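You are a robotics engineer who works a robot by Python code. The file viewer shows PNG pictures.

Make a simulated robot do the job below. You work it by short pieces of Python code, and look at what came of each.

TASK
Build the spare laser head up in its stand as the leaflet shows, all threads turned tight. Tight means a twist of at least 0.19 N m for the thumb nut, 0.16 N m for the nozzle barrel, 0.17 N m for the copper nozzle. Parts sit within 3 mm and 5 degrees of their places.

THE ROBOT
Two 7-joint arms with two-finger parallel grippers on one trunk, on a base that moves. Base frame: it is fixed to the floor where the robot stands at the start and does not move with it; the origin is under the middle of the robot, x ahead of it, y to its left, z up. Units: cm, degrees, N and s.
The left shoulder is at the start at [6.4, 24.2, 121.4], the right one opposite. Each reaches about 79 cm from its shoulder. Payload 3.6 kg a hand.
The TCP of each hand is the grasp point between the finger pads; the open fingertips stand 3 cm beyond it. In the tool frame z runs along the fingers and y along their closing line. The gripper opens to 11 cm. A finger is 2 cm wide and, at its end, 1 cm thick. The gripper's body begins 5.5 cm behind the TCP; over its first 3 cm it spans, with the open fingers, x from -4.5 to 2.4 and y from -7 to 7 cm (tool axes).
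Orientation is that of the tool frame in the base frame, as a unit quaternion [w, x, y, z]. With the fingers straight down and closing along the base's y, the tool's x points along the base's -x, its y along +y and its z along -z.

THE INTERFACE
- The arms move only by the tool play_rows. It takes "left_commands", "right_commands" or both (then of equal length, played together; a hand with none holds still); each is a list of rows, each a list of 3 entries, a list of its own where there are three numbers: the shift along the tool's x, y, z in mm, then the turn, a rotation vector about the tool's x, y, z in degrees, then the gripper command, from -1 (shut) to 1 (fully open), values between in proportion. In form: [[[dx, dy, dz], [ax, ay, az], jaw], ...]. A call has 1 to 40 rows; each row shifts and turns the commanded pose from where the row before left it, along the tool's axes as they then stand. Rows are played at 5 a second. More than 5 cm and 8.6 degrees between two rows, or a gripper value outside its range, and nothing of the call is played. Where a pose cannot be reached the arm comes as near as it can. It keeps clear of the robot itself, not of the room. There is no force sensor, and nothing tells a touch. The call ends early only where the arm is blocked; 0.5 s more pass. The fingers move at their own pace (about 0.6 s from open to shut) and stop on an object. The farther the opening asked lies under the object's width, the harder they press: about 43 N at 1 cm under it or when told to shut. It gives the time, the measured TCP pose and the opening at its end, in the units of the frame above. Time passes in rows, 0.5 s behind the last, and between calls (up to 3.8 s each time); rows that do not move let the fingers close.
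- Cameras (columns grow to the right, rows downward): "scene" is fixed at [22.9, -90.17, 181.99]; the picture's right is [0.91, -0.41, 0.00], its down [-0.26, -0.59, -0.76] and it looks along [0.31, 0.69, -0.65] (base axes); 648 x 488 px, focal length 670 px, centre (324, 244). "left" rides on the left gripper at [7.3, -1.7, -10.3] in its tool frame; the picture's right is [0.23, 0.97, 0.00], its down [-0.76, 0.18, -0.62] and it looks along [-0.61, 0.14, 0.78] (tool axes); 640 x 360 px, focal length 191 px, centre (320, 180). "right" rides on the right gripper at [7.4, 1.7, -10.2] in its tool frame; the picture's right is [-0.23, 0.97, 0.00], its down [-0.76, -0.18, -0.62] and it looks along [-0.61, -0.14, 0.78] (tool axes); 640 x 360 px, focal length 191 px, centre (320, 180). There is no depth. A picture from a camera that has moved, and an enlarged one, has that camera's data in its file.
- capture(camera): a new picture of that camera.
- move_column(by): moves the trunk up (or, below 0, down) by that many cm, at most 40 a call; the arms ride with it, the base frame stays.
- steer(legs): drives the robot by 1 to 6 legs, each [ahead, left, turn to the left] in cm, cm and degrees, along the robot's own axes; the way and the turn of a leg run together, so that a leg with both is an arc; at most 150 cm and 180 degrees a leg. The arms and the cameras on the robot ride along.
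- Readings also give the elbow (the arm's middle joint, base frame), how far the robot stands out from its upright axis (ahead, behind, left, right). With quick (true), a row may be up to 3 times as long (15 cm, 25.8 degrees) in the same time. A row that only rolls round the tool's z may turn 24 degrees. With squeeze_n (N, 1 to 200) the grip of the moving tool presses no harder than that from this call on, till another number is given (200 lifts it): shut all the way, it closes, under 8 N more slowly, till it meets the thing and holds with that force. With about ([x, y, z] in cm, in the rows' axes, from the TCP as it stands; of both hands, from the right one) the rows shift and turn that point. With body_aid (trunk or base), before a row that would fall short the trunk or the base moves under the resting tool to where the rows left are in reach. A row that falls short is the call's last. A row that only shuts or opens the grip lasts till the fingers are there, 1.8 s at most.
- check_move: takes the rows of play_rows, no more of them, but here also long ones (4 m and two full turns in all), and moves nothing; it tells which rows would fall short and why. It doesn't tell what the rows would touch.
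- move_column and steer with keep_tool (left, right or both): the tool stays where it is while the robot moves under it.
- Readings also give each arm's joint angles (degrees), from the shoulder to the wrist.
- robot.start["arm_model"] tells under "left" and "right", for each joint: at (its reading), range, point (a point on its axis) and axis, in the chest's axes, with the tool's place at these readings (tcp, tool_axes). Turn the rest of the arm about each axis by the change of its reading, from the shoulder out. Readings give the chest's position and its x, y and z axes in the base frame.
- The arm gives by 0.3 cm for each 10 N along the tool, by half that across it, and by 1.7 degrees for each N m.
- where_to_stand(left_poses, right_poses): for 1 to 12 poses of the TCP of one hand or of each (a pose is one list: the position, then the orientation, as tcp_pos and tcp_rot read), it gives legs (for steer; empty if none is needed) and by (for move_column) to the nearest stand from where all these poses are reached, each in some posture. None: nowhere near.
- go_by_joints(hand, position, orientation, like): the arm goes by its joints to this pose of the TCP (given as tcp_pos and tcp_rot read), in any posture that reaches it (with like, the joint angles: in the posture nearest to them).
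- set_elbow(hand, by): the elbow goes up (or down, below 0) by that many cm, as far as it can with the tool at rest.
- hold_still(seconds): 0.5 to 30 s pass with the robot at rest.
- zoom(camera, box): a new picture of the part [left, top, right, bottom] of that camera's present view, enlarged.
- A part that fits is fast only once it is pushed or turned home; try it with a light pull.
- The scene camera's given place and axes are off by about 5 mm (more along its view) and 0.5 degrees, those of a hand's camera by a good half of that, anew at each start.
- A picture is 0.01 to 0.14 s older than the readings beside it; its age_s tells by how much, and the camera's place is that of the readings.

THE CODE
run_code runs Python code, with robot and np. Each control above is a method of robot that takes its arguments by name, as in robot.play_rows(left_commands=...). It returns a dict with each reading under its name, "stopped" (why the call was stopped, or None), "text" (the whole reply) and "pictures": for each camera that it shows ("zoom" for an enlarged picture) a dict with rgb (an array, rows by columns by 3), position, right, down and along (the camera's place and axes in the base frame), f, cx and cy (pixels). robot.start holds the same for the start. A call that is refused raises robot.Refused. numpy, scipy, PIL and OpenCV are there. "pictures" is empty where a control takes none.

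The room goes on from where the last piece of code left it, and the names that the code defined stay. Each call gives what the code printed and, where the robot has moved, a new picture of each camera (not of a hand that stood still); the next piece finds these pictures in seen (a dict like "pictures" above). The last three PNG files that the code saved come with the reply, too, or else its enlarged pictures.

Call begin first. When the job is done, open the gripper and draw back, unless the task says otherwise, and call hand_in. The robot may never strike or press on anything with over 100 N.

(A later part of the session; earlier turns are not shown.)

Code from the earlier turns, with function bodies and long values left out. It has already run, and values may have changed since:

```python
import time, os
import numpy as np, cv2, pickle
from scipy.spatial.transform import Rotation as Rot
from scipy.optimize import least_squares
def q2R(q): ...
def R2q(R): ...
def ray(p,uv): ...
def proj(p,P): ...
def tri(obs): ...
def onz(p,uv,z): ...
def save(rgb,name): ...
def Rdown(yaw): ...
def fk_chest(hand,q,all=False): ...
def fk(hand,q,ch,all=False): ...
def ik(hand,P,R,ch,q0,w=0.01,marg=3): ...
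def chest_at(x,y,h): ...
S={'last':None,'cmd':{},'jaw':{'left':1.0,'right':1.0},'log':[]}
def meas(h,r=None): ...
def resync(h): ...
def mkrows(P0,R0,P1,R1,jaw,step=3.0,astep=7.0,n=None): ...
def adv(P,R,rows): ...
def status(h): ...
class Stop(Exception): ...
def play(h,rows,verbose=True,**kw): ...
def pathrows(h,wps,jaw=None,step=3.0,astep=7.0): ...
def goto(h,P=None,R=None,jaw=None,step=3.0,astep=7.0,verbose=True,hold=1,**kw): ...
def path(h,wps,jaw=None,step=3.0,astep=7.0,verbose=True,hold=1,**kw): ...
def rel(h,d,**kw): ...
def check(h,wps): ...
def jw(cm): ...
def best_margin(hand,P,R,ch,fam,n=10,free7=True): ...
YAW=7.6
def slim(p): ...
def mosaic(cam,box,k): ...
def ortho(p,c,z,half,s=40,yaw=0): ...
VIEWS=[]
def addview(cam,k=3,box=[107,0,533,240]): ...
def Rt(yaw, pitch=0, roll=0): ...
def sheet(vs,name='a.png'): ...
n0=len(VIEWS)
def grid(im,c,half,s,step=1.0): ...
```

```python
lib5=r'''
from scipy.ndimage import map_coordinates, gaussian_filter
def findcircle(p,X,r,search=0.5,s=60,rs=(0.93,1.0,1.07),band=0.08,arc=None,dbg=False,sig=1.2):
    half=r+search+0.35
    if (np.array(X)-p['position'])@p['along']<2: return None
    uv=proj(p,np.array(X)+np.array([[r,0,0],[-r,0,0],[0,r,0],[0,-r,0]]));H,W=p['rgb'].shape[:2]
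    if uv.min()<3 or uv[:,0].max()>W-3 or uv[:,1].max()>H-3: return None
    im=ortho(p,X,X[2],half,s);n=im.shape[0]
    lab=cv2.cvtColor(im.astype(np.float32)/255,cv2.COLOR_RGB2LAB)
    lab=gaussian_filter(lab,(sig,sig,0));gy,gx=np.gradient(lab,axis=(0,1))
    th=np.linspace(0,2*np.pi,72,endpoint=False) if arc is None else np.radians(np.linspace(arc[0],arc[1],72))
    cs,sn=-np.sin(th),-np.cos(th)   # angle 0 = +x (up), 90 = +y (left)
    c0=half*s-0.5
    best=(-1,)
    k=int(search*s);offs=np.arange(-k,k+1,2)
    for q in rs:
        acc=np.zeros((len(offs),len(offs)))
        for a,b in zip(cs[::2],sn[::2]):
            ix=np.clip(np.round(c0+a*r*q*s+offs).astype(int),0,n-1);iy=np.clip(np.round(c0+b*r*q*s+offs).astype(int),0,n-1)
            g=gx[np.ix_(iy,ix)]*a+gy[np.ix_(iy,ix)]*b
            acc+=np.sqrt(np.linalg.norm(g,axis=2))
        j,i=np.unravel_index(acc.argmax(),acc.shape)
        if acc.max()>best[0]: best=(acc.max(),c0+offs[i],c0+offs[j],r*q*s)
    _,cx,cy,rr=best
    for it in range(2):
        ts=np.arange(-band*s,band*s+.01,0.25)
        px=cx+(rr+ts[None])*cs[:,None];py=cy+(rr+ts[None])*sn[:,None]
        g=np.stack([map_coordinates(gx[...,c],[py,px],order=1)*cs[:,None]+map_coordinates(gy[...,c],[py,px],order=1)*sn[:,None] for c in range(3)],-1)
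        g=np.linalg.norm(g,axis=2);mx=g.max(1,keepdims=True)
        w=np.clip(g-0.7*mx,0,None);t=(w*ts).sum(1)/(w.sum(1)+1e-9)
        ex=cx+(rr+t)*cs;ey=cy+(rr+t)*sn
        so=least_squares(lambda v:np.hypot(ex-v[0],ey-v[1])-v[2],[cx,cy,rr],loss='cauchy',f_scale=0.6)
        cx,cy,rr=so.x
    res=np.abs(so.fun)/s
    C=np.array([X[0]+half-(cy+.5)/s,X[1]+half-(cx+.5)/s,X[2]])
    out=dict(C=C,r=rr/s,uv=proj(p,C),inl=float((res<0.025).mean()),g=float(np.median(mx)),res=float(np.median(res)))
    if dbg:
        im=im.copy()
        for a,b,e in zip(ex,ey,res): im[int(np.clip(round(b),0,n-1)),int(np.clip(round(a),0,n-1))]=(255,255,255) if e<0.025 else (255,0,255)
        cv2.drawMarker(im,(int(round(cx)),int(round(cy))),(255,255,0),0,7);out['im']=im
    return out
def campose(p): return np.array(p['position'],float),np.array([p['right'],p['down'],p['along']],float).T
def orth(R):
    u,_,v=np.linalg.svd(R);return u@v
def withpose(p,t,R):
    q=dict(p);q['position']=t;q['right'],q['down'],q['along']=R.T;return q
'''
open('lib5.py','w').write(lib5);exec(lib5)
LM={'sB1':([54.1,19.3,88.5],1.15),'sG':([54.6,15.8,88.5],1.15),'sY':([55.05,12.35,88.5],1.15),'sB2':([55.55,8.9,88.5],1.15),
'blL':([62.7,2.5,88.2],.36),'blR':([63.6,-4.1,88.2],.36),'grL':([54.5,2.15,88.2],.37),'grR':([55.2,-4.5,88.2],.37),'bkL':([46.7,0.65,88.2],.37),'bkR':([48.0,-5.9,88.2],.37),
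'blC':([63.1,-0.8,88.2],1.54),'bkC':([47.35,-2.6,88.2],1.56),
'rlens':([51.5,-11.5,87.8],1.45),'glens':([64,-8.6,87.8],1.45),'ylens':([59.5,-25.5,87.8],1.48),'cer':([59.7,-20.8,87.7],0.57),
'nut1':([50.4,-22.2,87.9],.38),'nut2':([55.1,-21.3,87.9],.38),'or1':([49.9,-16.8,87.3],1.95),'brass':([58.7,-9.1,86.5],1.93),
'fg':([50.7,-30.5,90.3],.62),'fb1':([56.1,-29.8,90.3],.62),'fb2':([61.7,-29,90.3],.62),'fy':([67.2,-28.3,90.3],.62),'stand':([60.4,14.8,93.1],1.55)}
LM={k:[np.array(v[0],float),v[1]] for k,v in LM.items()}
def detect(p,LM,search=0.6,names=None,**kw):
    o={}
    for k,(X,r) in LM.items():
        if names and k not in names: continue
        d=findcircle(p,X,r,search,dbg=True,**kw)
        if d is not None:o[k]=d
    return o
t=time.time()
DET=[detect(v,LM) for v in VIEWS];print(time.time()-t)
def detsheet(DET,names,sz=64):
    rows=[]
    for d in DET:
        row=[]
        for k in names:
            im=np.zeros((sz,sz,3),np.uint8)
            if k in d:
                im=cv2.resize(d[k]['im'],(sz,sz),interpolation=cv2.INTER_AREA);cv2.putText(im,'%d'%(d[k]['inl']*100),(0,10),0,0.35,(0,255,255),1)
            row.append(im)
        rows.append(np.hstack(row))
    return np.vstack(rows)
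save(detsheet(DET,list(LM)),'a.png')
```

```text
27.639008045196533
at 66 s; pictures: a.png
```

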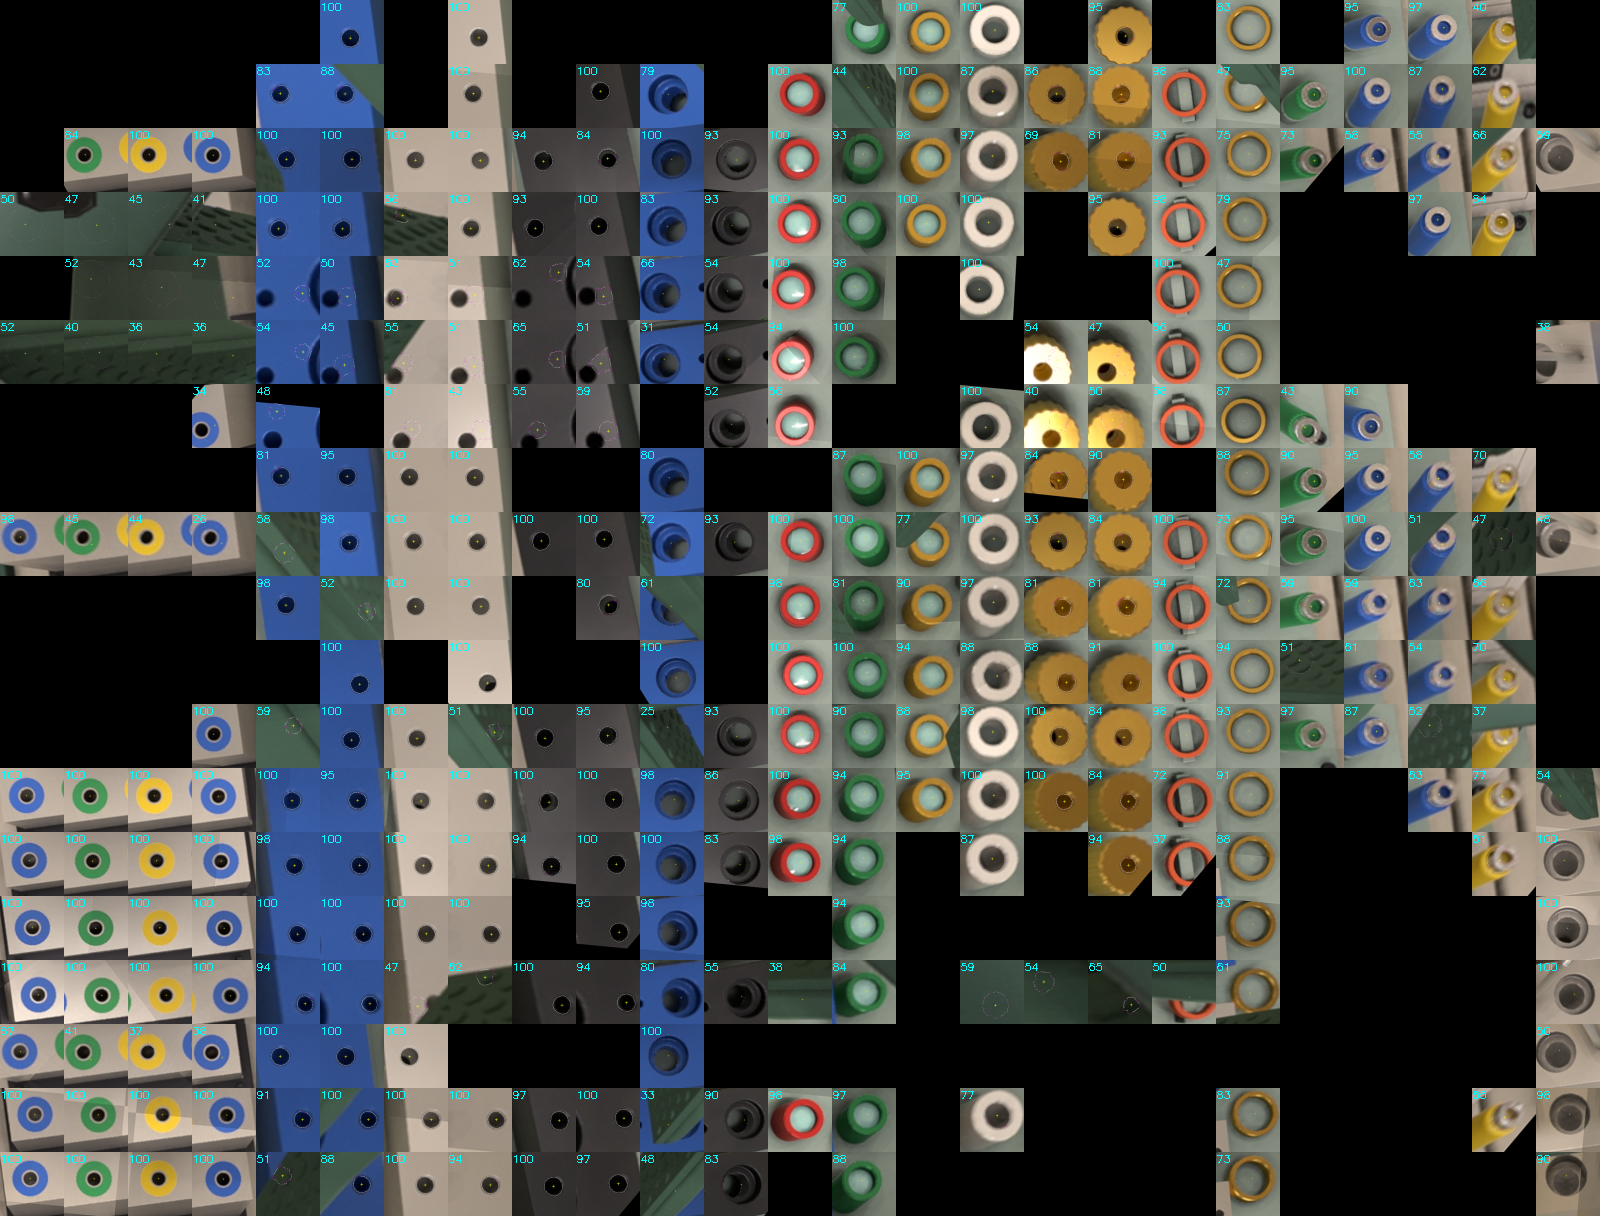

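```python
def nominal_he(vs):
    ts=[];Rs=[]
    for v in vs:
        P,R=v['tcp'];t,C=campose(v);ts.append(R.T@(t-P));Rs.append(R.T@C)
    print('he spread',np.std(ts,0),np.degrees(np.std([Rot.from_matrix(orth(x)@orth(Rs[0]).T).as_rotvec() for x in Rs],0)))
    return np.mean(ts,0),orth(np.mean(Rs,0))
HE0={'right':nominal_he(VIEWS)};print(HE0)
from scipy.sparse import lil_matrix
def BA(VIEWS,DET,LM,HE0,thr=0.85,usecmd=False,fitf=False,sigpx=0.5):
    names=[k for k in LM if sum(k in d and d[k]['inl']>=thr for d in DET)>=2];ni={k:i for i,k in enumerate(names)}
    cams=sorted(HE0);nv=len(VIEWS);nl=len(names)
    obs=[(i,ni[k],d[k]['uv']) for i,d in enumerate(DET) for k in d if k in ni and d[k]['inl']>=thr]
    oi=np.array([o[0] for o in obs]);ol=np.array([o[1] for o in obs]);ouv=np.array([o[2] for o in obs])
    Pm=np.array([v['tcp'][0] for v in VIEWS]);Rm=np.array([v['tcp'][1] for v in VIEWS])
    Pc=np.array([v['cmd'][0] for v in VIEWS]);Rc=np.array([v['cmd'][1] for v in VIEWS])
    F=np.array([v['f'] for v in VIEWS]);CC=np.array([[v['cx'],v['cy']] for v in VIEWS]);ci=np.array([cams.index(v['cam']) for v in VIEWS])
    X0=np.array([LM[k][0] for k in names])
    def unpack(x):
        a=x[:nv*6].reshape(nv,6);X=X0+x[nv*6:nv*6+nl*3].reshape(nl,3);h=x[nv*6+nl*3:].reshape(len(cams),7)
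        P=Pm+a[:,:3];R=Rot.from_rotvec(np.radians(a[:,3:])).as_matrix()@Rm
        ht=np.array([HE0[c][0] for c in cams])+h[:,:3];hR=Rot.from_rotvec(np.radians(h[:,3:6])).as_matrix()@np.array([HE0[c][1] for c in cams])
        t=P+np.einsum('nij,nj->ni',R,ht[ci]);C=R@hR[ci]
        return a,X,h,P,R,ht,hR,t,C
    def f(x,split=False):
        a,X,h,P,R,ht,hR,t,C=unpack(x)
        d=np.einsum('nji,nj->ni',C[oi],X[ol]-t[oi]);ff=(F*(1+h[ci,6]/100))[oi]
        e=(CC[oi]+ff[:,None]*d[:,:2]/d[:,2:]-ouv)/ff[:,None]*572
        if split:return e
        e=e/sigpx;nn=np.linalg.norm(e,axis=1,keepdims=True)+1e-9;e=e*np.sqrt(4*np.log1p(nn**2/4))/nn
        return np.r_[e.ravel(),(a[:,:3]/0.1).ravel(),(a[:,3:]/0.12).ravel(),(h[:,:3]/0.3).ravel(),(h[:,3:6]/0.4).ravel(),h[:,6]/(1 if fitf else 1e-3)]
    so=least_squares(f,np.zeros(nv*6+nl*3+7*len(cams)),max_nfev=60)
    a,X,h,P,R,ht,hR,t,C=unpack(so.x);e=f(so.x,True)
    cov=np.linalg.pinv(so.jac.T@so.jac);sd=np.sqrt(np.diag(cov))
    print('n',len(obs),'median px',np.median(np.linalg.norm(e,axis=1)),'he',h,'sd',sd[-7*len(cams):])
    print('reading err sd',a.std(0))
    return dict(names=names,X=X,P=P,R=R,t=t,C=C,HE={c:(ht[i],hR[i]) for i,c in enumerate(cams)},e=e,oi=oi,ol=ol,Pc=Pc,Rc=Rc)
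def refine(B):
    for k,X in zip(B['names'],B['X']):LM[k][0]=X
    PV=[withpose(v,t,C) for v,t,C in zip(VIEWS,B['t'],B['C'])]
    return PV
B=BA(VIEWS,DET,LM,HE0);PV=refine(B)
DET=[detect(v,LM,0.3) for v in PV]
B=BA(VIEWS,DET,LM,HE0);PV=refine(B)
for i,k in enumerate(B['names']):
    rs=[d[k]['r'] for d in DET if k in d and d[k]['inl']>.85]
    print(k,B['X'][i],'r %.3f +- %.3f'%(np.median(rs),np.std(rs)),len(rs),'e %.2f'%np.median(np.linalg.norm(B['e'][B['ol']==i],axis=1)))
for i in range(len(VIEWS)): print(i,B['P'][i]-B['Pc'][i],np.degrees(Rot.from_matrix(B['R'][i]@B['Rc'][i].T).as_rotvec()),(B['oi']==i).sum())
```

```text
he spread [0.111 0.089 0.09 ] [0.084 0.071 0.076]
{'right': (array([  7.35 ,   1.75 , -10.257]), array([[-0.227, -0.762, -0.607],
       [ 0.974, -0.178, -0.142],
       [-0.   , -0.623,  0.782]]))}
n 198 median px 0.11182136663928276 he [[ 0.38   0.128 -0.123 -0.173  0.039 -0.289  0.   ]] sd [0.053 0.048 0.138 0.075 0.091 0.096 0.001]
reading err sd [0.05  0.043 0.064 0.052 0.022 0.056]
n 239 median px 0.09909504719357776 he [[ 0.387  0.136 -0.111 -0.159  0.03  -0.287 -0.   ]] sd [0.041 0.04  0.138 0.051 0.057 0.095 0.001]
reading err sd [0.05  0.041 0.066 0.048 0.027 0.062]
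sB1 [53.728 19.472 89.296] r 1.134 +- 0.002 8 e 0.06
sG [54.197 16.093 89.294] r 1.132 +- 0.003 9 e 0.04
sY [54.665 12.714 89.293] r 1.140 +- 0.004 9 e 0.07
sB2 [55.133  9.336 89.294] r 1.133 +- 0.003 11 e 0.06
blL [62.037  2.6   88.656] r 0.347 +- 0.013 12 e 0.06
blR [62.947 -3.955 88.654] r 0.342 +- 0.013 17 e 0.08
grL [53.951  2.175 88.656] r 0.352 +- 0.009 13 e 0.08
grR [54.659 -4.402 88.657] r 0.350 +- 0.007 16 e 0.07
bkL [46.228  0.655 88.658] r 0.363 +- 0.012 12 e 0.07
bkR [47.64  -5.808 88.656] r 0.363 +- 0.009 13 e 0.14
blC [62.491 -0.677 88.633] r 1.540 +- 0.004 8 e 0.02
bkC [46.932 -2.576 88.612] r 1.562 +- 0.007 9 e 0.18
rlens [ 51.248 -11.352  87.783] r 1.494 +- 0.003 13 e 0.20
glens [64.064 -8.357 87.785] r 1.491 +- 0.004 13 e 0.14
ylens [ 59.382 -25.526  87.77 ] r 1.500 +- 0.003 10 e 0.13
cer [ 59.685 -20.746  87.489] r 0.635 +- 0.006 13 e 0.17
nut1 [ 50.048 -22.212  88.024] r 0.379 +- 0.022 8 e 0.27
nut2 [ 54.732 -21.304  88.019] r 0.382 +- 0.030 10 e 0.33
or1 [ 49.55  -16.848  87.621] r 2.008 +- 0.005 10 e 0.10
brass [58.742 -8.972 86.895] r 1.968 +- 0.005 7 e 0.11
fg [ 50.46  -30.716  90.03 ] r 0.630 +- 0.002 4 e 0.11
fb1 [ 56.127 -29.926  90.05 ] r 0.632 +- 0.003 5 e 0.12
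fb2 [ 61.896 -29.13   90.061] r 0.633 +- 0.004 3 e 0.07
stand [59.792 15.146 94.064] r 1.543 +- 0.002 6 e 0.11
0 [ 0.096  0.016 -0.087] [-0.034  0.211  0.081] 8
1 [ 0.022 -0.233  0.043] [ 0.103 -0.008  0.089] 12
2 [ 0.199 -0.069  0.115] [0.073 0.027 0.114] 15
3 [ 0.077 -0.023 -0.011] [ 0.215 -0.01  -0.281] 12
4 [ 0.022 -0.055  0.04 ] [ 0.062 -0.087 -0.097] 14
5 [ 0.027 -0.041 -0.035] [ 0.15   0.151 -0.064] 13
6 [ 0.03  -0.065  0.098] [-0.     0.219 -0.106] 15
7 [ 0.043 -0.059  0.092] [0.232 0.006 0.007] 9
8 [ 0.086 -0.071  0.025] [ 0.185  0.048 -0.038] 17
9 [0.086 0.034 0.041] [ 0.01  -0.006  0.053] 7
10 [0.098 0.009 0.058] [-0.113 -0.046  0.118] 11
11 [-0.009 -0.011 -0.034] [ 0.33  -0.023 -0.071] 14
12 [-0.067  0.219 -0.019] [-0.169  0.245  0.053] 18
13 [-0.091  0.234  0.112] [-0.186  0.202  0.061] 17
14 [-0.044  0.267  0.088] [-0.135  0.208  0.062] 12
15 [-0.021  0.13   0.149] [ 0.     0.093 -0.006] 10
16 [0.012 0.037 0.011] [ 0.22   0.019 -0.04 ] 10
17 [-0.024 -0.06   0.013] [-0.067  0.131  0.255] 14
18 [-0.023  0.061  0.04 ] [-0.018  0.125  0.347] 11
at 66 s; pictures: none, as the robot has not moved
```

```python
B2=BA(VIEWS,DET,LM,HE0,fitf=True)
HE={'right':B['HE']['right']}
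def toolcam(p,cam):
    return withpose(p,*HE[cam])
def overlay(im,p,segs,col=(255,255,0)):
    im=im.copy()
    for sg in segs:
        uv=proj(p,np.array(sg,float))-0.5
        cv2.polylines(im,[np.round(uv*16).astype(np.int32)],False,col,1,cv2.LINE_AA,4)
    return im
def fingers(op):
    o=[]
    for s in(1,-1):
        o.append([[1,s*op/2,0],[1,s*op/2,3],[-1,s*op/2,3],[-1,s*op/2,0]]);o.append([[1,s*op/2,3],[1,s*(op/2+1),3],[1,s*(op/2+1),2]])
    return o
goto('right',[52,14.5,104])
f1=mosaic('right',[213,110,427,230],6);o1=S['last']['right_opening']
goto('right',jaw=jw(3.0),hold=5)
f2=mosaic('right',[267,110,373,230],6);o2=S['last']['right_opening']
save(overlay(f1['rgb'],toolcam(f1,'right'),fingers(o1)),'a.png');save(overlay(f2['rgb'],toolcam(f2,'right'),fingers(o2)),'b.png')
```

```text
n 239 median px 0.09842881423290802 he [[ 0.378  0.134 -0.106 -0.16   0.035 -0.29  -0.046]] sd [0.048 0.04  0.139 0.051 0.059 0.095 0.128]
reading err sd [0.05  0.041 0.066 0.048 0.028 0.063]
right t=67.1 pos=[ 52.15  14.58 104.15] d=[0.15 0.08 0.15] drot=[-0.01  0.11  0.31] open=10.99 q=[77, 15, -80, 92, 114, -118, 117]
tile mismatch 0.6000000000000227 0.0
tile mismatch 0.6000000000000227 0.10000000000002274
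right t=69.1 pos=[ 52.09  14.69 103.98] d=[ 0.09  0.19 -0.02] drot=[-0.13  0.22 -0.26] open=3.03 q=[77, 15, -80, 92, 114, -118, 117]
at 69 s; pictures: scene, right, a.png, b.png
```

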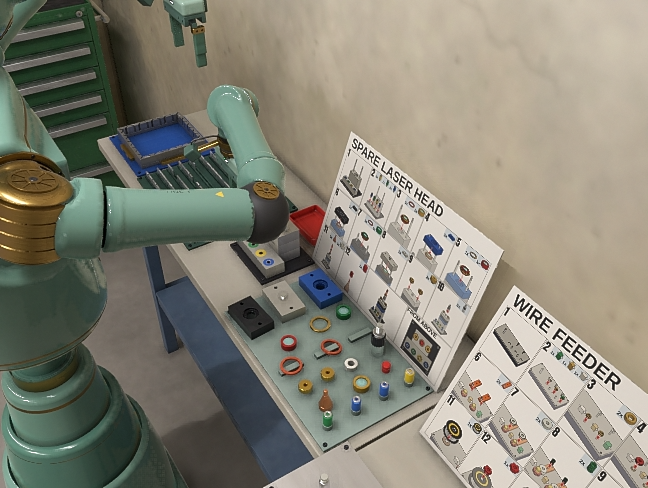

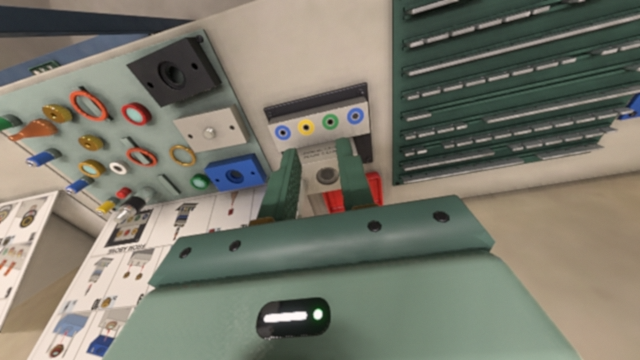

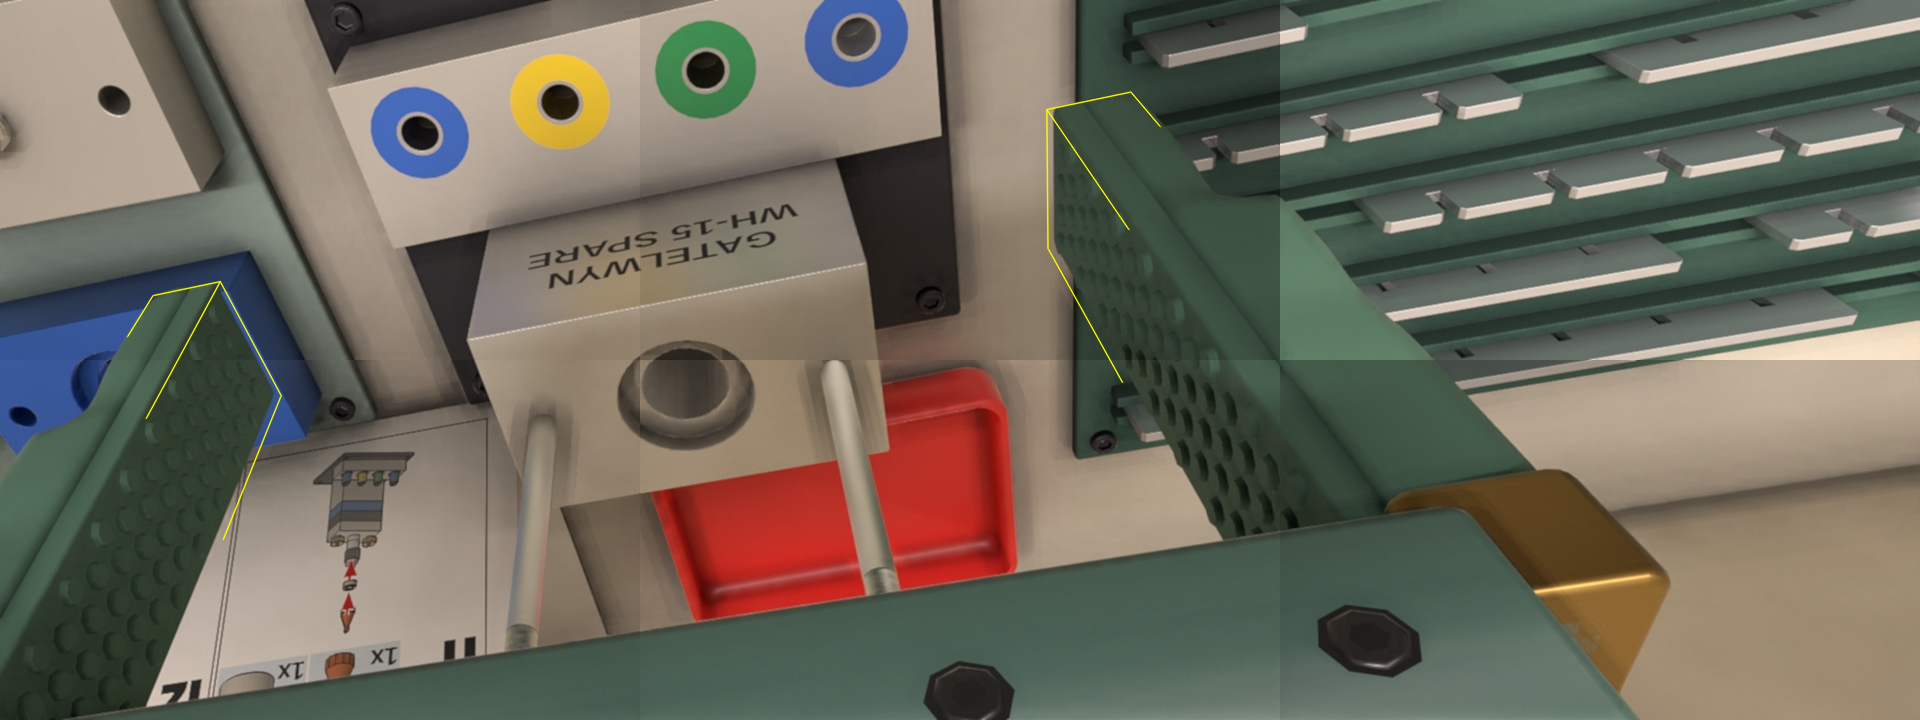

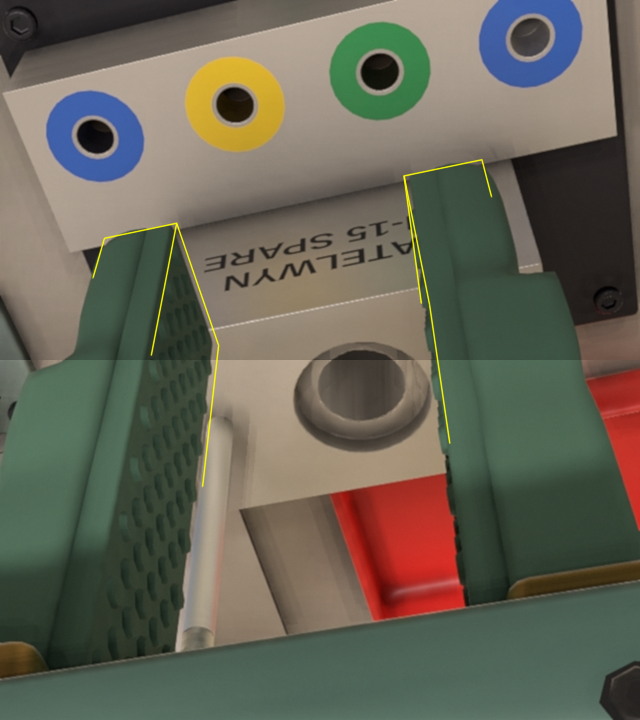

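```python
r=S['last'];chn=(np.array(r['chest position']),r['chest axes']);ql=np.array(r['left_joint angles']);print(ql)
STAND=LM['stand'][0].copy()
def obs_pose(az,dist,z,down,target=STAND):
    # az: 0 = from the left side, 90 = from the robot's side
    yaw=YAW-90+az;R=Rt(yaw,90-down);d=np.array([np.cos(np.radians(yaw)),np.sin(np.radians(yaw)),0])
    return np.r_[(target-dist*d)[:2],z],R
for az in (0,20,35):
    P,R=obs_pose(az,17,97,10)
    q=ql.copy();P0_,R0_=S['cmd']['left'];es=[]
    rv=Rot.from_matrix(R0_.T@R).as_rotvec()
    for t in np.linspace(0,1,12):
        q,e=ik('left',P0_+(P-P0_)*t,R0_@Rot.from_rotvec(rv*t).as_matrix(),chn,q,w=0.02);es.append(e)
    print(az,P,R[:,2],q.round(),np.round(max(es),2),fk('left',q,chn,True)[2][[3,5]].round())
    check('left',[(P+[0,0,12],R),(P,R)])
```

```text
[ 112.1   45.2  -92.2   89.4  147.  -125.2   86.9]
0 [57.543 31.997 97.   ] [ 0.13  -0.976 -0.174] [ 47.  24. -43.  46. 156. -96. -74.] 0.0 [[ 28.  49. 110.]
 [ 55.  51. 100.]]
every row is in reach
20 [51.915 30.212 97.   ] [ 0.456 -0.873 -0.174] [ 23.  38. -39.  88. 139. -51. -77.] 0.0 [[ 16.  54. 106.]
 [ 43.  47. 100.]]
every row is in reach
35 [48.285 27.66  97.   ] [ 0.667 -0.725 -0.174] [ 29.  51. -66. 106.  14.   9.  26.] 0.0 [[ 15.  58. 111.]
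 [ 36.  41. 100.]]
every row is in reach
at 69 s; pictures: scene
```

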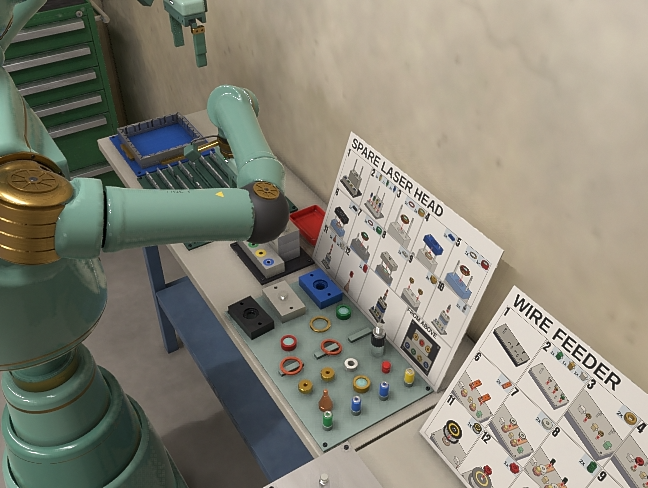

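```python
path('right',[([52,14.5,107],None),([52,-8,107],None)])
P,R=obs_pose(10,19,97,10)
path('left',[(P+[0,2,13],R),(P+[0,0,2],R)],hold=2)
print(S['last']['left_elbow'])
```

```text
right t=71.6 pos=[ 52.06  -7.91 107.05] d=[0.06 0.09 0.05] drot=[-0.02  0.23 -0.15] open=3.03 q=[73, 55, -71, 118, 121, -120, 103]
left t=76.7 pos=[54.43 33.24 99.28] d=[ 0.383 -0.017  0.28 ] drot=[-0.06 -0.08 -0.34] open=11.01 q=[34, 36, -37, 74, 148, -75, -71]
[20.03, 53.51, 107.42]
at 77 s; pictures: scene, right, left
```

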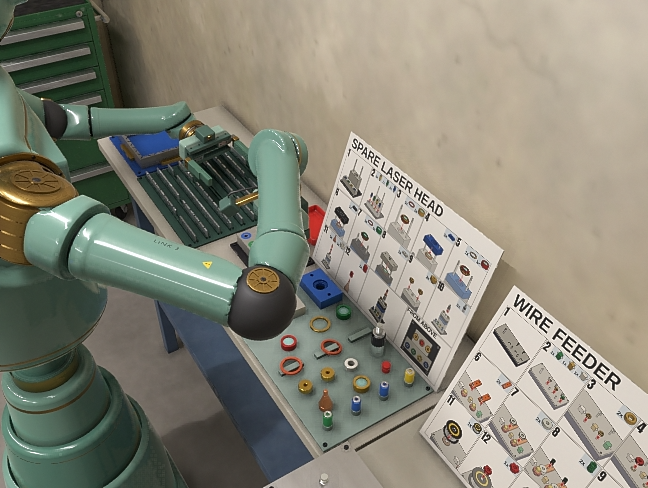

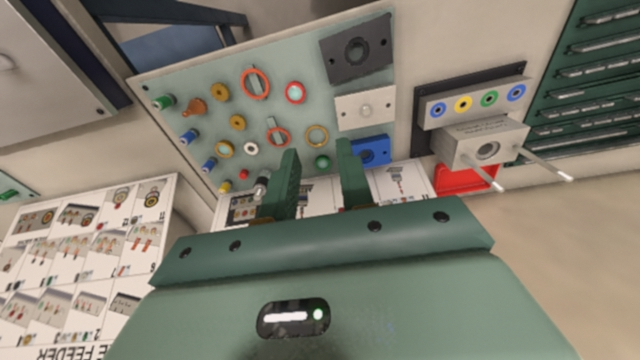

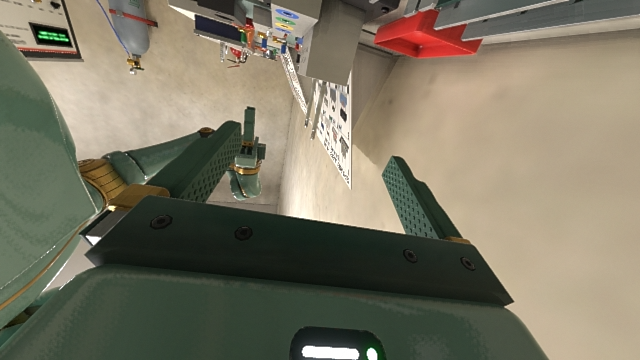

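```python
def obs_pose(az,dist,zc,down,target=STAND):
    yaw=YAW-90+az;R=Rt(yaw,90-down);d=np.array([np.cos(np.radians(yaw)),np.sin(np.radians(yaw)),0])
    cam=np.r_[(target-dist*d)[:2],zc]
    return cam-R@np.array([7.3,-1.7,-10.3]),R
P,R=obs_pose(14,31,100,32);print(P)
path('left',[(S['cmd']['left'][0]+[0,0,4],None),(P,R)],hold=3)
Lm=mosaic('left',[213,0,427,120],6)
save(Lm['rgb'],'a.png');print(Lm['position'])
```

```text
[ 54.6    32.877 100.733]
left t=79.4 pos=[ 54.76  32.85 100.89] d=[ 0.16  -0.027  0.157] drot=[-0.06 -0.49 -0.09] open=11.01 q=[44, 45, -50, 90, 122, -62, -46]
tile mismatch 0.6000000000000227 0.0
tile mismatch 0.6000000000000227 0.09999999999990905
[ 48.5   44.02 100.02]
at 79 s; pictures: scene, left, a.png
```

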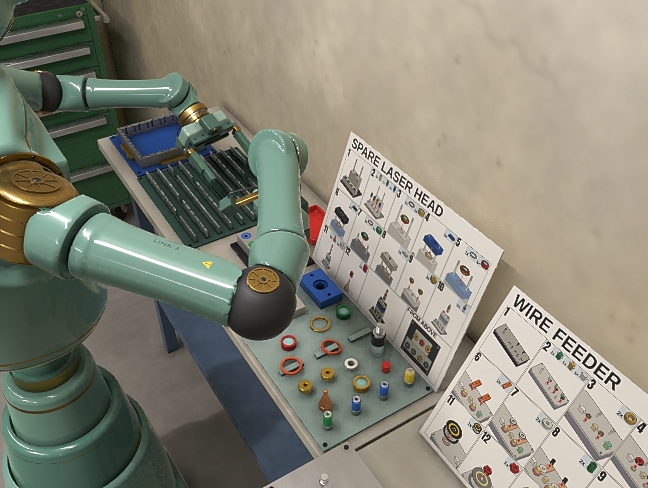

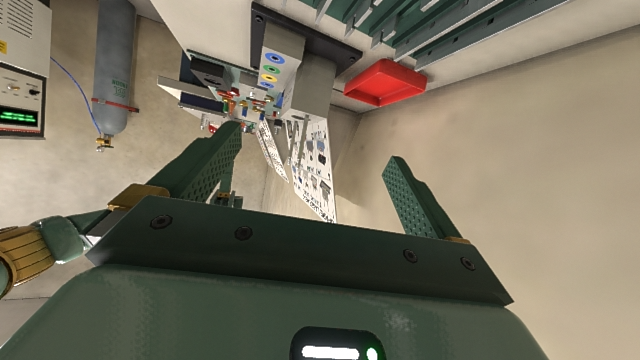

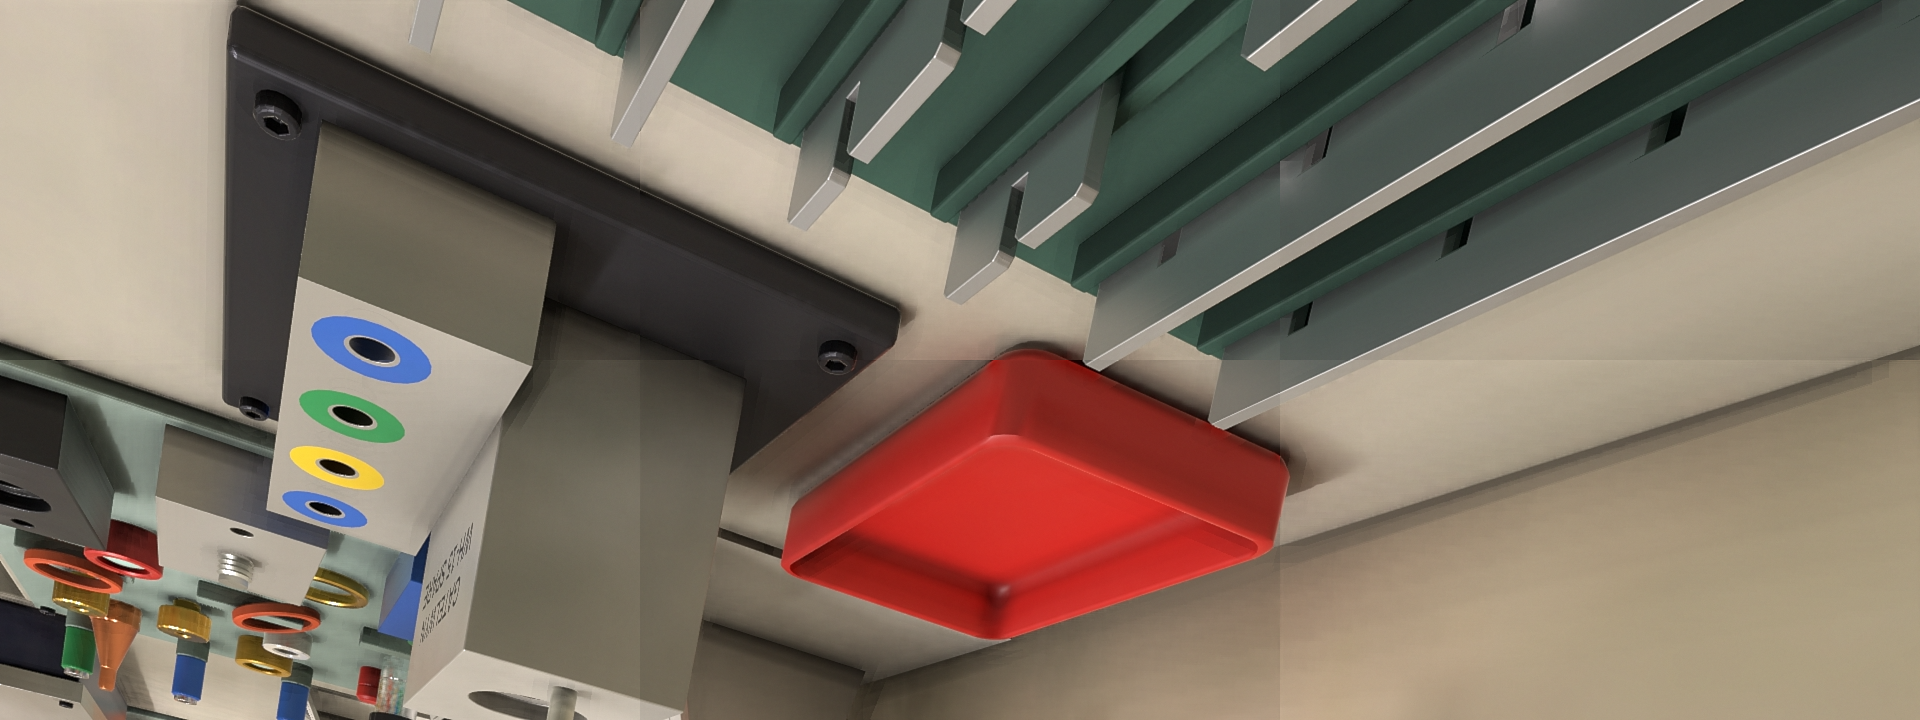

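```python
n0=len(VIEWS)
addview('left',4,[160,0,480,180])
for a in [(40,29,106,45),(5,27,110,60),(25,22,114,80),(10,30,104,38)]:
    P,R=obs_pose(*a);print(P)
    goto('left',P,R,hold=3);addview('left',4,[160,0,480,180])
sheet(VIEWS[n0:])
HE0['left']=nominal_he(VIEWS[n0:])
DET+= [detect(v,LM,0.8) for v in VIEWS[n0:]]
save(detsheet(DET[n0:],list(LM)),'b.png')
```

```text
[ 48.713  27.565 103.879]
left t=81.1 pos=[ 48.87  27.53 103.92] d=[ 0.157 -0.035  0.041] drot=[-0.11 -0.39  0.02] open=11.01 q=[46, 50, -60, 125, 68, -64, 33]
[ 58.063  30.671 104.73 ]
left t=83.0 pos=[ 58.21  30.69 104.81] d=[0.147 0.019 0.08 ] drot=[ 0.02 -0.23 -0.27] open=11.01 q=[69, 34, -66, 83, 116, -89, -19]
[ 54.208  27.033 105.124]
left t=84.7 pos=[ 54.21  27.07 105.13] d=[0.002 0.037 0.006] drot=[-0.1  -0.43 -0.34] open=11.01 q=[80, 30, -81, 96, 109, -99, 28]
[ 56.154  32.236 103.411]
left t=86.8 pos=[ 56.4   32.21 103.46] d=[ 0.246 -0.026  0.049] drot=[-0.15 -0.38  0.04] open=11.01 q=[53, 42, -54, 88, 122, -70, -38]
he spread [0.097 0.07  0.101] [0.067 0.054 0.086]
at 87 s; pictures: scene, left, a.png, b.png
```

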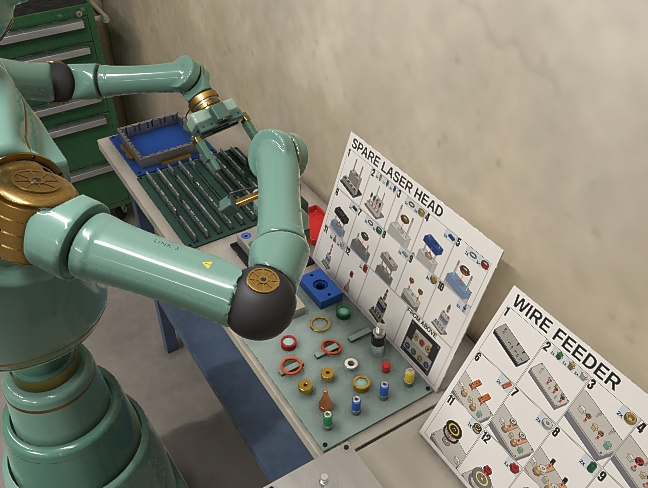

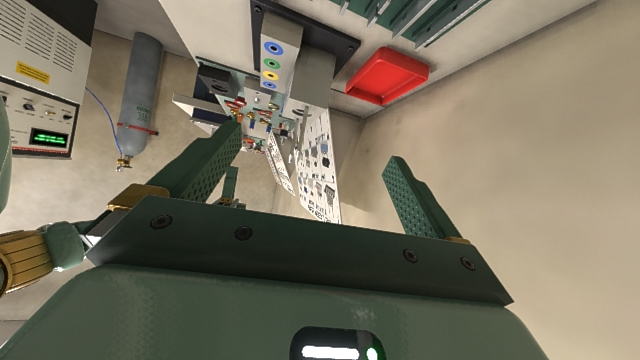

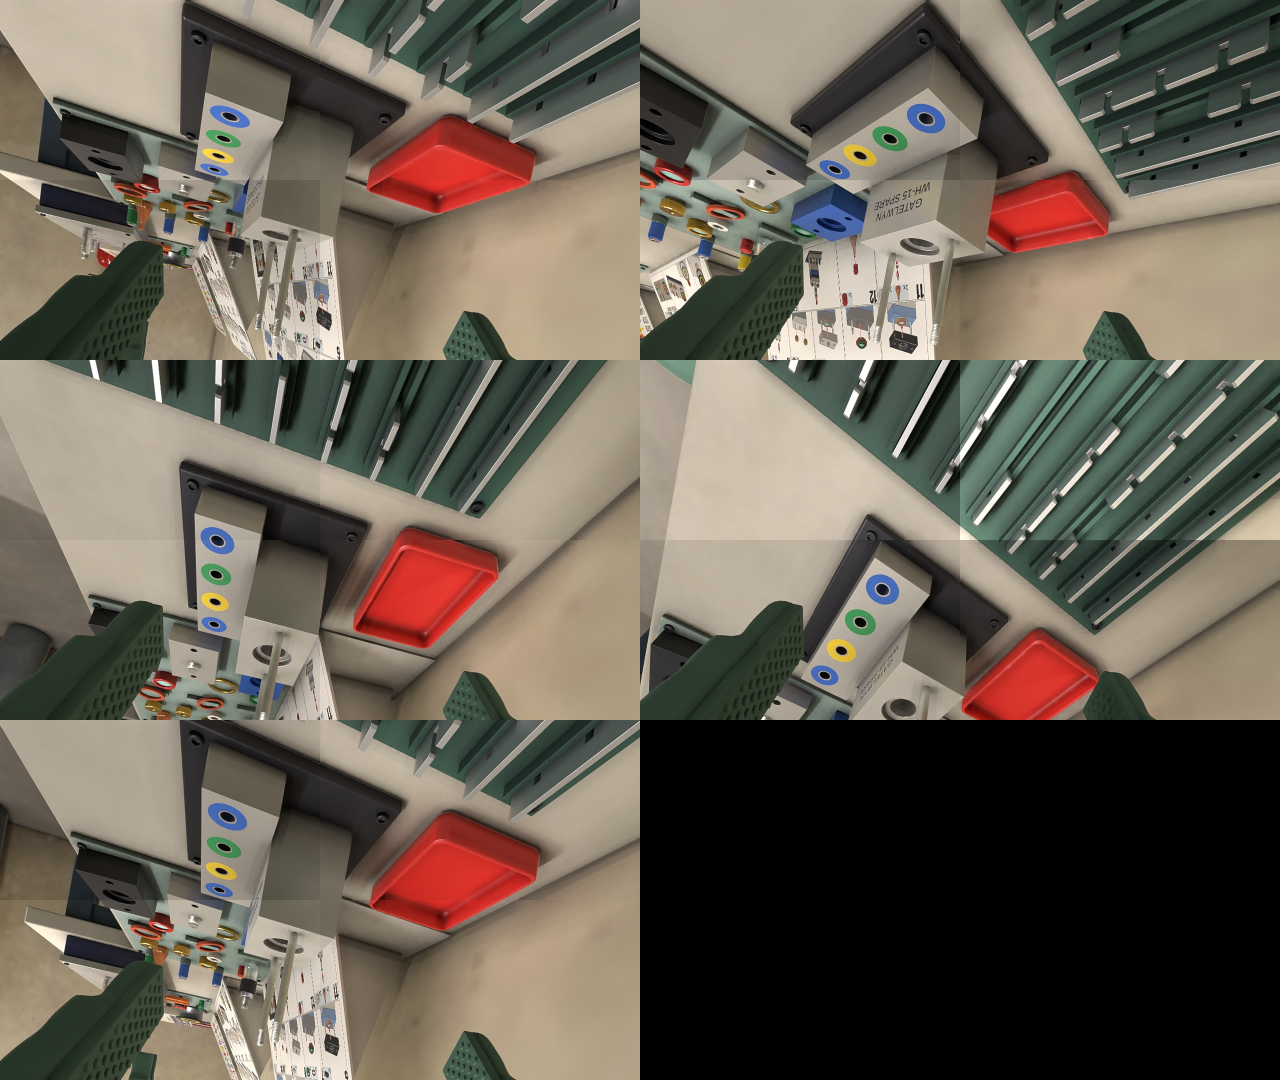

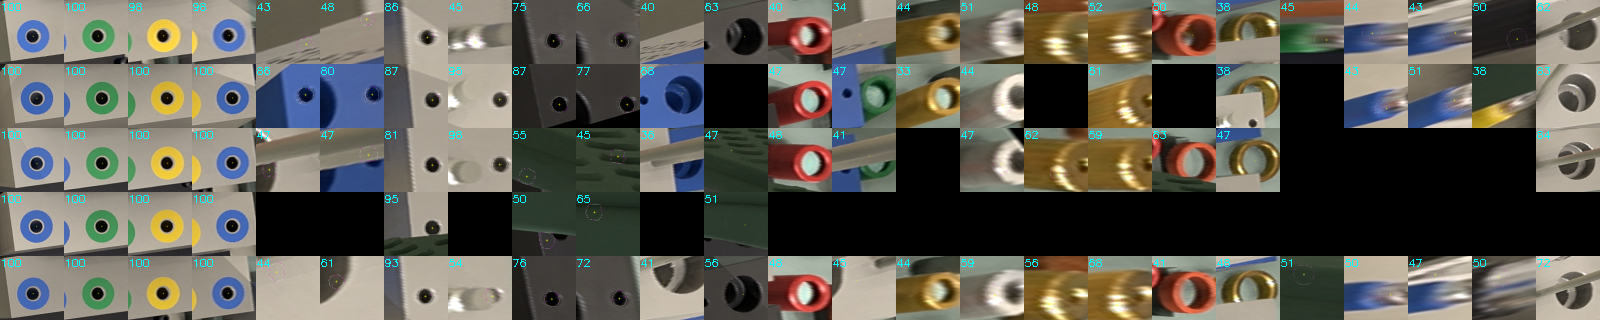

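```python
for d in DET[n0:]:
    for k in list(d):
        if k not in('sB1','sG','sY','sB2','blL','blR','grL','grR','bkL','bkR','stand'): d.pop(k)
        elif d[k]['inl']>=0.75: d[k]['inl']=max(d[k]['inl'],.86)
B=BA(VIEWS,DET,LM,HE0,sigpx=0.25);PV=refine(B);HE=dict(B['HE']);print(HE)
for i in range(n0,len(VIEWS)): print(i,[(B['names'][l],round(float(np.linalg.norm(e)),2)) for l,e in zip(B['ol'][B['oi']==i],B['e'][B['oi']==i])])
for i,k in enumerate(B['names']): print(k,B['X'][i])
lib6=r'''
def side(p,X,half,s=50,up=None):
    """upright view on the vertical plane through X that faces the camera; returns picture and the plane's right axis"""
    hw,hh=(half,half) if np.isscalar(half) else half
    X=np.array(X,float);d=X-p['position'];d[2]=0;d/=np.linalg.norm(d);e=np.array([d[1],-d[0],0])
    U=(np.arange(int(2*hw*s))+.5)/s-hw;V=hh-(np.arange(int(2*hh*s))+.5)/s
    P=X+U[None,:,None]*e+V[:,None,None]*np.array([0,0,1.])
    uv=(proj(p,P)-.5).astype(np.float32)
    im=cv2.remap(p['rgb'],uv[...,0],uv[...,1],cv2.INTER_CUBIC)
    D=(X-p['position'])@d;dz=X[2]-p['position'][2]
    vp=dict(rgb=im,position=p['position'],right=e,down=np.array([0,0,-1.]),along=d,f=D*s,cx=hw*s,cy=hh*s+dz*s)
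    return vp
def circ(X,r,n=48,R=np.eye(3)):
    t=np.linspace(0,2*np.pi,n+1);return np.array(X)+np.c_[r*np.cos(t),r*np.sin(t),0*t]@R.T
def ruler(vp,X,im=None,step=0.5):
    im=(vp['rgb'] if im is None else im).copy();H,W=im.shape[:2];X=np.array(X,float)
    for z in np.arange(80,125,step):
        v=proj(vp,[X[0],X[1],z])[1]-.5
        if 0<v<H:
            cv2.line(im,(0,int(round(v))),(10 if z%1==0 else 5,int(round(v))),(0,255,255),1)
            if z%1==0: cv2.putText(im,'%d'%z,(12,int(v)+4),0,0.4,(0,255,255),1)
    return im
'''
open('lib6.py','w').write(lib6);exec(lib6)
ims=[]
for i in (13,14,15,16,20,23):
    vp=side(PV[i],STAND+[0,0,4],(5.5,5),45);ims.append(ruler(vp,STAND))
save(np.vstack([np.hstack(ims[:3]),np.hstack(ims[3:])]),'a.png')
```

```text
n 274 median px 0.07736723906759468 he [[-0.16   0.323  0.466  0.158  0.12  -0.116  0.   ]
 [ 0.392  0.131 -0.243 -0.168  0.026 -0.3   -0.   ]] sd [0.098 0.087 0.105 0.094 0.086 0.092 0.001 0.036 0.036 0.103 0.041 0.043 0.083 0.001]
reading err sd [0.052 0.044 0.061 0.061 0.038 0.066]
{'left': (array([ 7.16 , -1.461, -9.821]), array([[ 0.229, -0.763, -0.605],
       [ 0.973,  0.18 ,  0.141],
       [ 0.002, -0.621,  0.784]])), 'right': (array([  7.742,   1.882, -10.501]), array([[-0.222, -0.763, -0.607],
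       [ 0.975, -0.176, -0.136],
       [-0.003, -0.622,  0.783]]))}
19 [('sB1', 0.02), ('sG', 0.03), ('sY', 0.03), ('sB2', 0.02), ('grL', 0.1), ('bkL', 0.03)]
20 [('sB1', 0.04), ('sG', 0.02), ('sY', 0.01), ('sB2', 0.03), ('blL', 0.11), ('blR', 0.39), ('grL', 0.12), ('grR', 0.07), ('bkL', 0.15), ('bkR', 0.8), ('stand', 0.03)]
21 [('sB1', 0.03), ('sG', 0.02), ('sY', 0.02), ('sB2', 0.02), ('grL', 0.12), ('grR', 0.07), ('stand', 0.12)]
22 [('sB1', 0.06), ('sG', 0.03), ('sY', 0.03), ('sB2', 0.09), ('grL', 0.06)]
23 [('sB1', 0.04), ('sG', 0.0), ('sY', 0.02), ('sB2', 0.07), ('grL', 0.04), ('bkL', 0.08)]
sB1 [53.721 19.477 89.424]
sG [54.19  16.097 89.425]
sY [54.66  12.717 89.425]
sB2 [55.129  9.339 89.426]
blL [62.036  2.603 88.788]
blR [62.949 -3.952 88.785]
grL [53.948  2.177 88.791]
grR [54.658 -4.401 88.789]
bkL [46.225  0.655 88.791]
bkR [47.637 -5.809 88.789]
blC [62.49  -0.674 88.764]
bkC [46.929 -2.577 88.746]
rlens [ 51.249 -11.354  87.912]
glens [64.066 -8.355 87.916]
ylens [ 59.383 -25.527  87.9  ]
cer [ 59.686 -20.747  87.621]
nut1 [ 50.048 -22.215  88.157]
nut2 [ 54.732 -21.305  88.153]
or1 [ 49.55  -16.85   87.755]
brass [58.741 -8.972 87.027]
fg [ 50.463 -30.723  90.153]
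fb1 [ 56.127 -29.927  90.183]
fb2 [ 61.897 -29.13   90.193]
stand [59.785 15.152 94.198]
at 87 s; pictures: a.png
```

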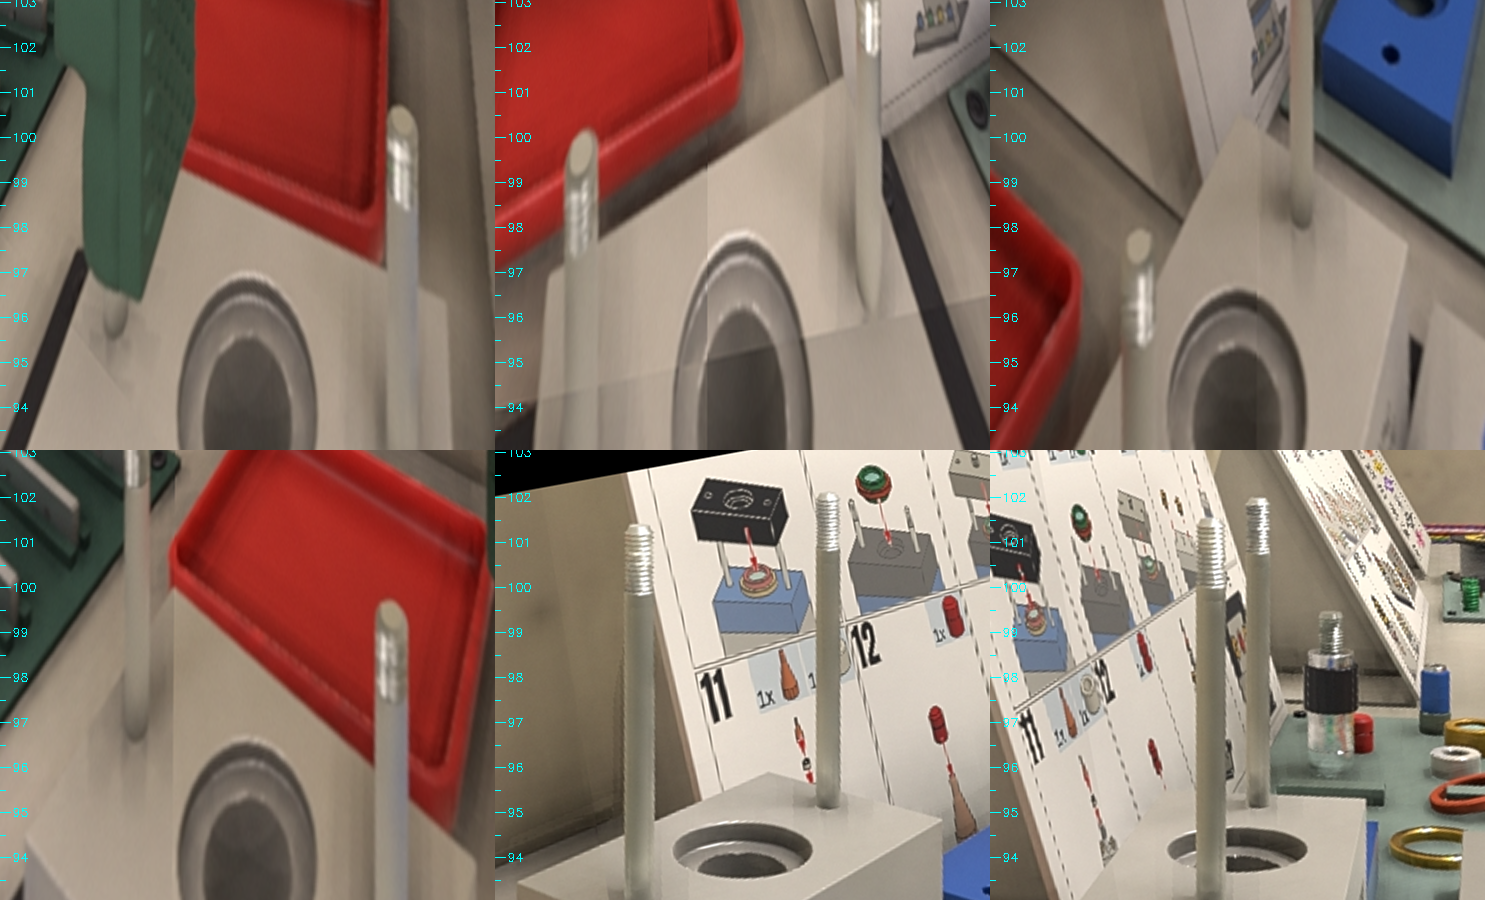

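```python
def crop(im,c,h=40,k=6):
    x,y=int(c[0]),int(c[1]);o=cv2.resize(im[y-h:y+h,x-h:x+h],None,fx=k,fy=k,interpolation=cv2.INTER_CUBIC)
    o=np.clip((o.astype(float)-20)*2,0,255).astype(np.uint8)
    cv2.drawMarker(o,(h*k,h*k),(255,255,0),0,9);return o
save(np.vstack([np.hstack([crop(f1['rgb'],(188,289)),crop(f1['rgb'],(1088,101))]),np.hstack([crop(f2['rgb'],(146,230)),crop(f2['rgb'],(440,168))])]),'a.png')
YAW=7.91
EU=np.array([np.cos(np.radians(YAW)),np.sin(np.radians(YAW)),0]);EV=np.array([-EU[1],EU[0],0]);EZ=np.array([0,0,1.])
STAND=LM['stand'][0].copy()
RODS=[STAND+3.308*EV,STAND-3.308*EV]
ims=[]
for i in (14,15,16,20,23,19):
  for Rd in RODS:
    X=np.r_[Rd[:2],101.3]
    if i<19:
        im=ortho(PV[i],X,101.8,1,120);cv2.circle(im,(120,120),36,(255,255,0),1)
    else:
        vp=side(PV[i],X,1,120);im=ruler(vp,X,overlay(vp['rgb'],vp,[circ(np.r_[Rd[:2],101.8],0.3),circ(np.r_[Rd[:2],100.5],0.3)]))
    ims.append(im)
save(np.vstack([np.hstack(ims[:6]),np.hstack(ims[6:])]),'b.png')
```

```text
at 87 s; pictures: a.png, b.png
```

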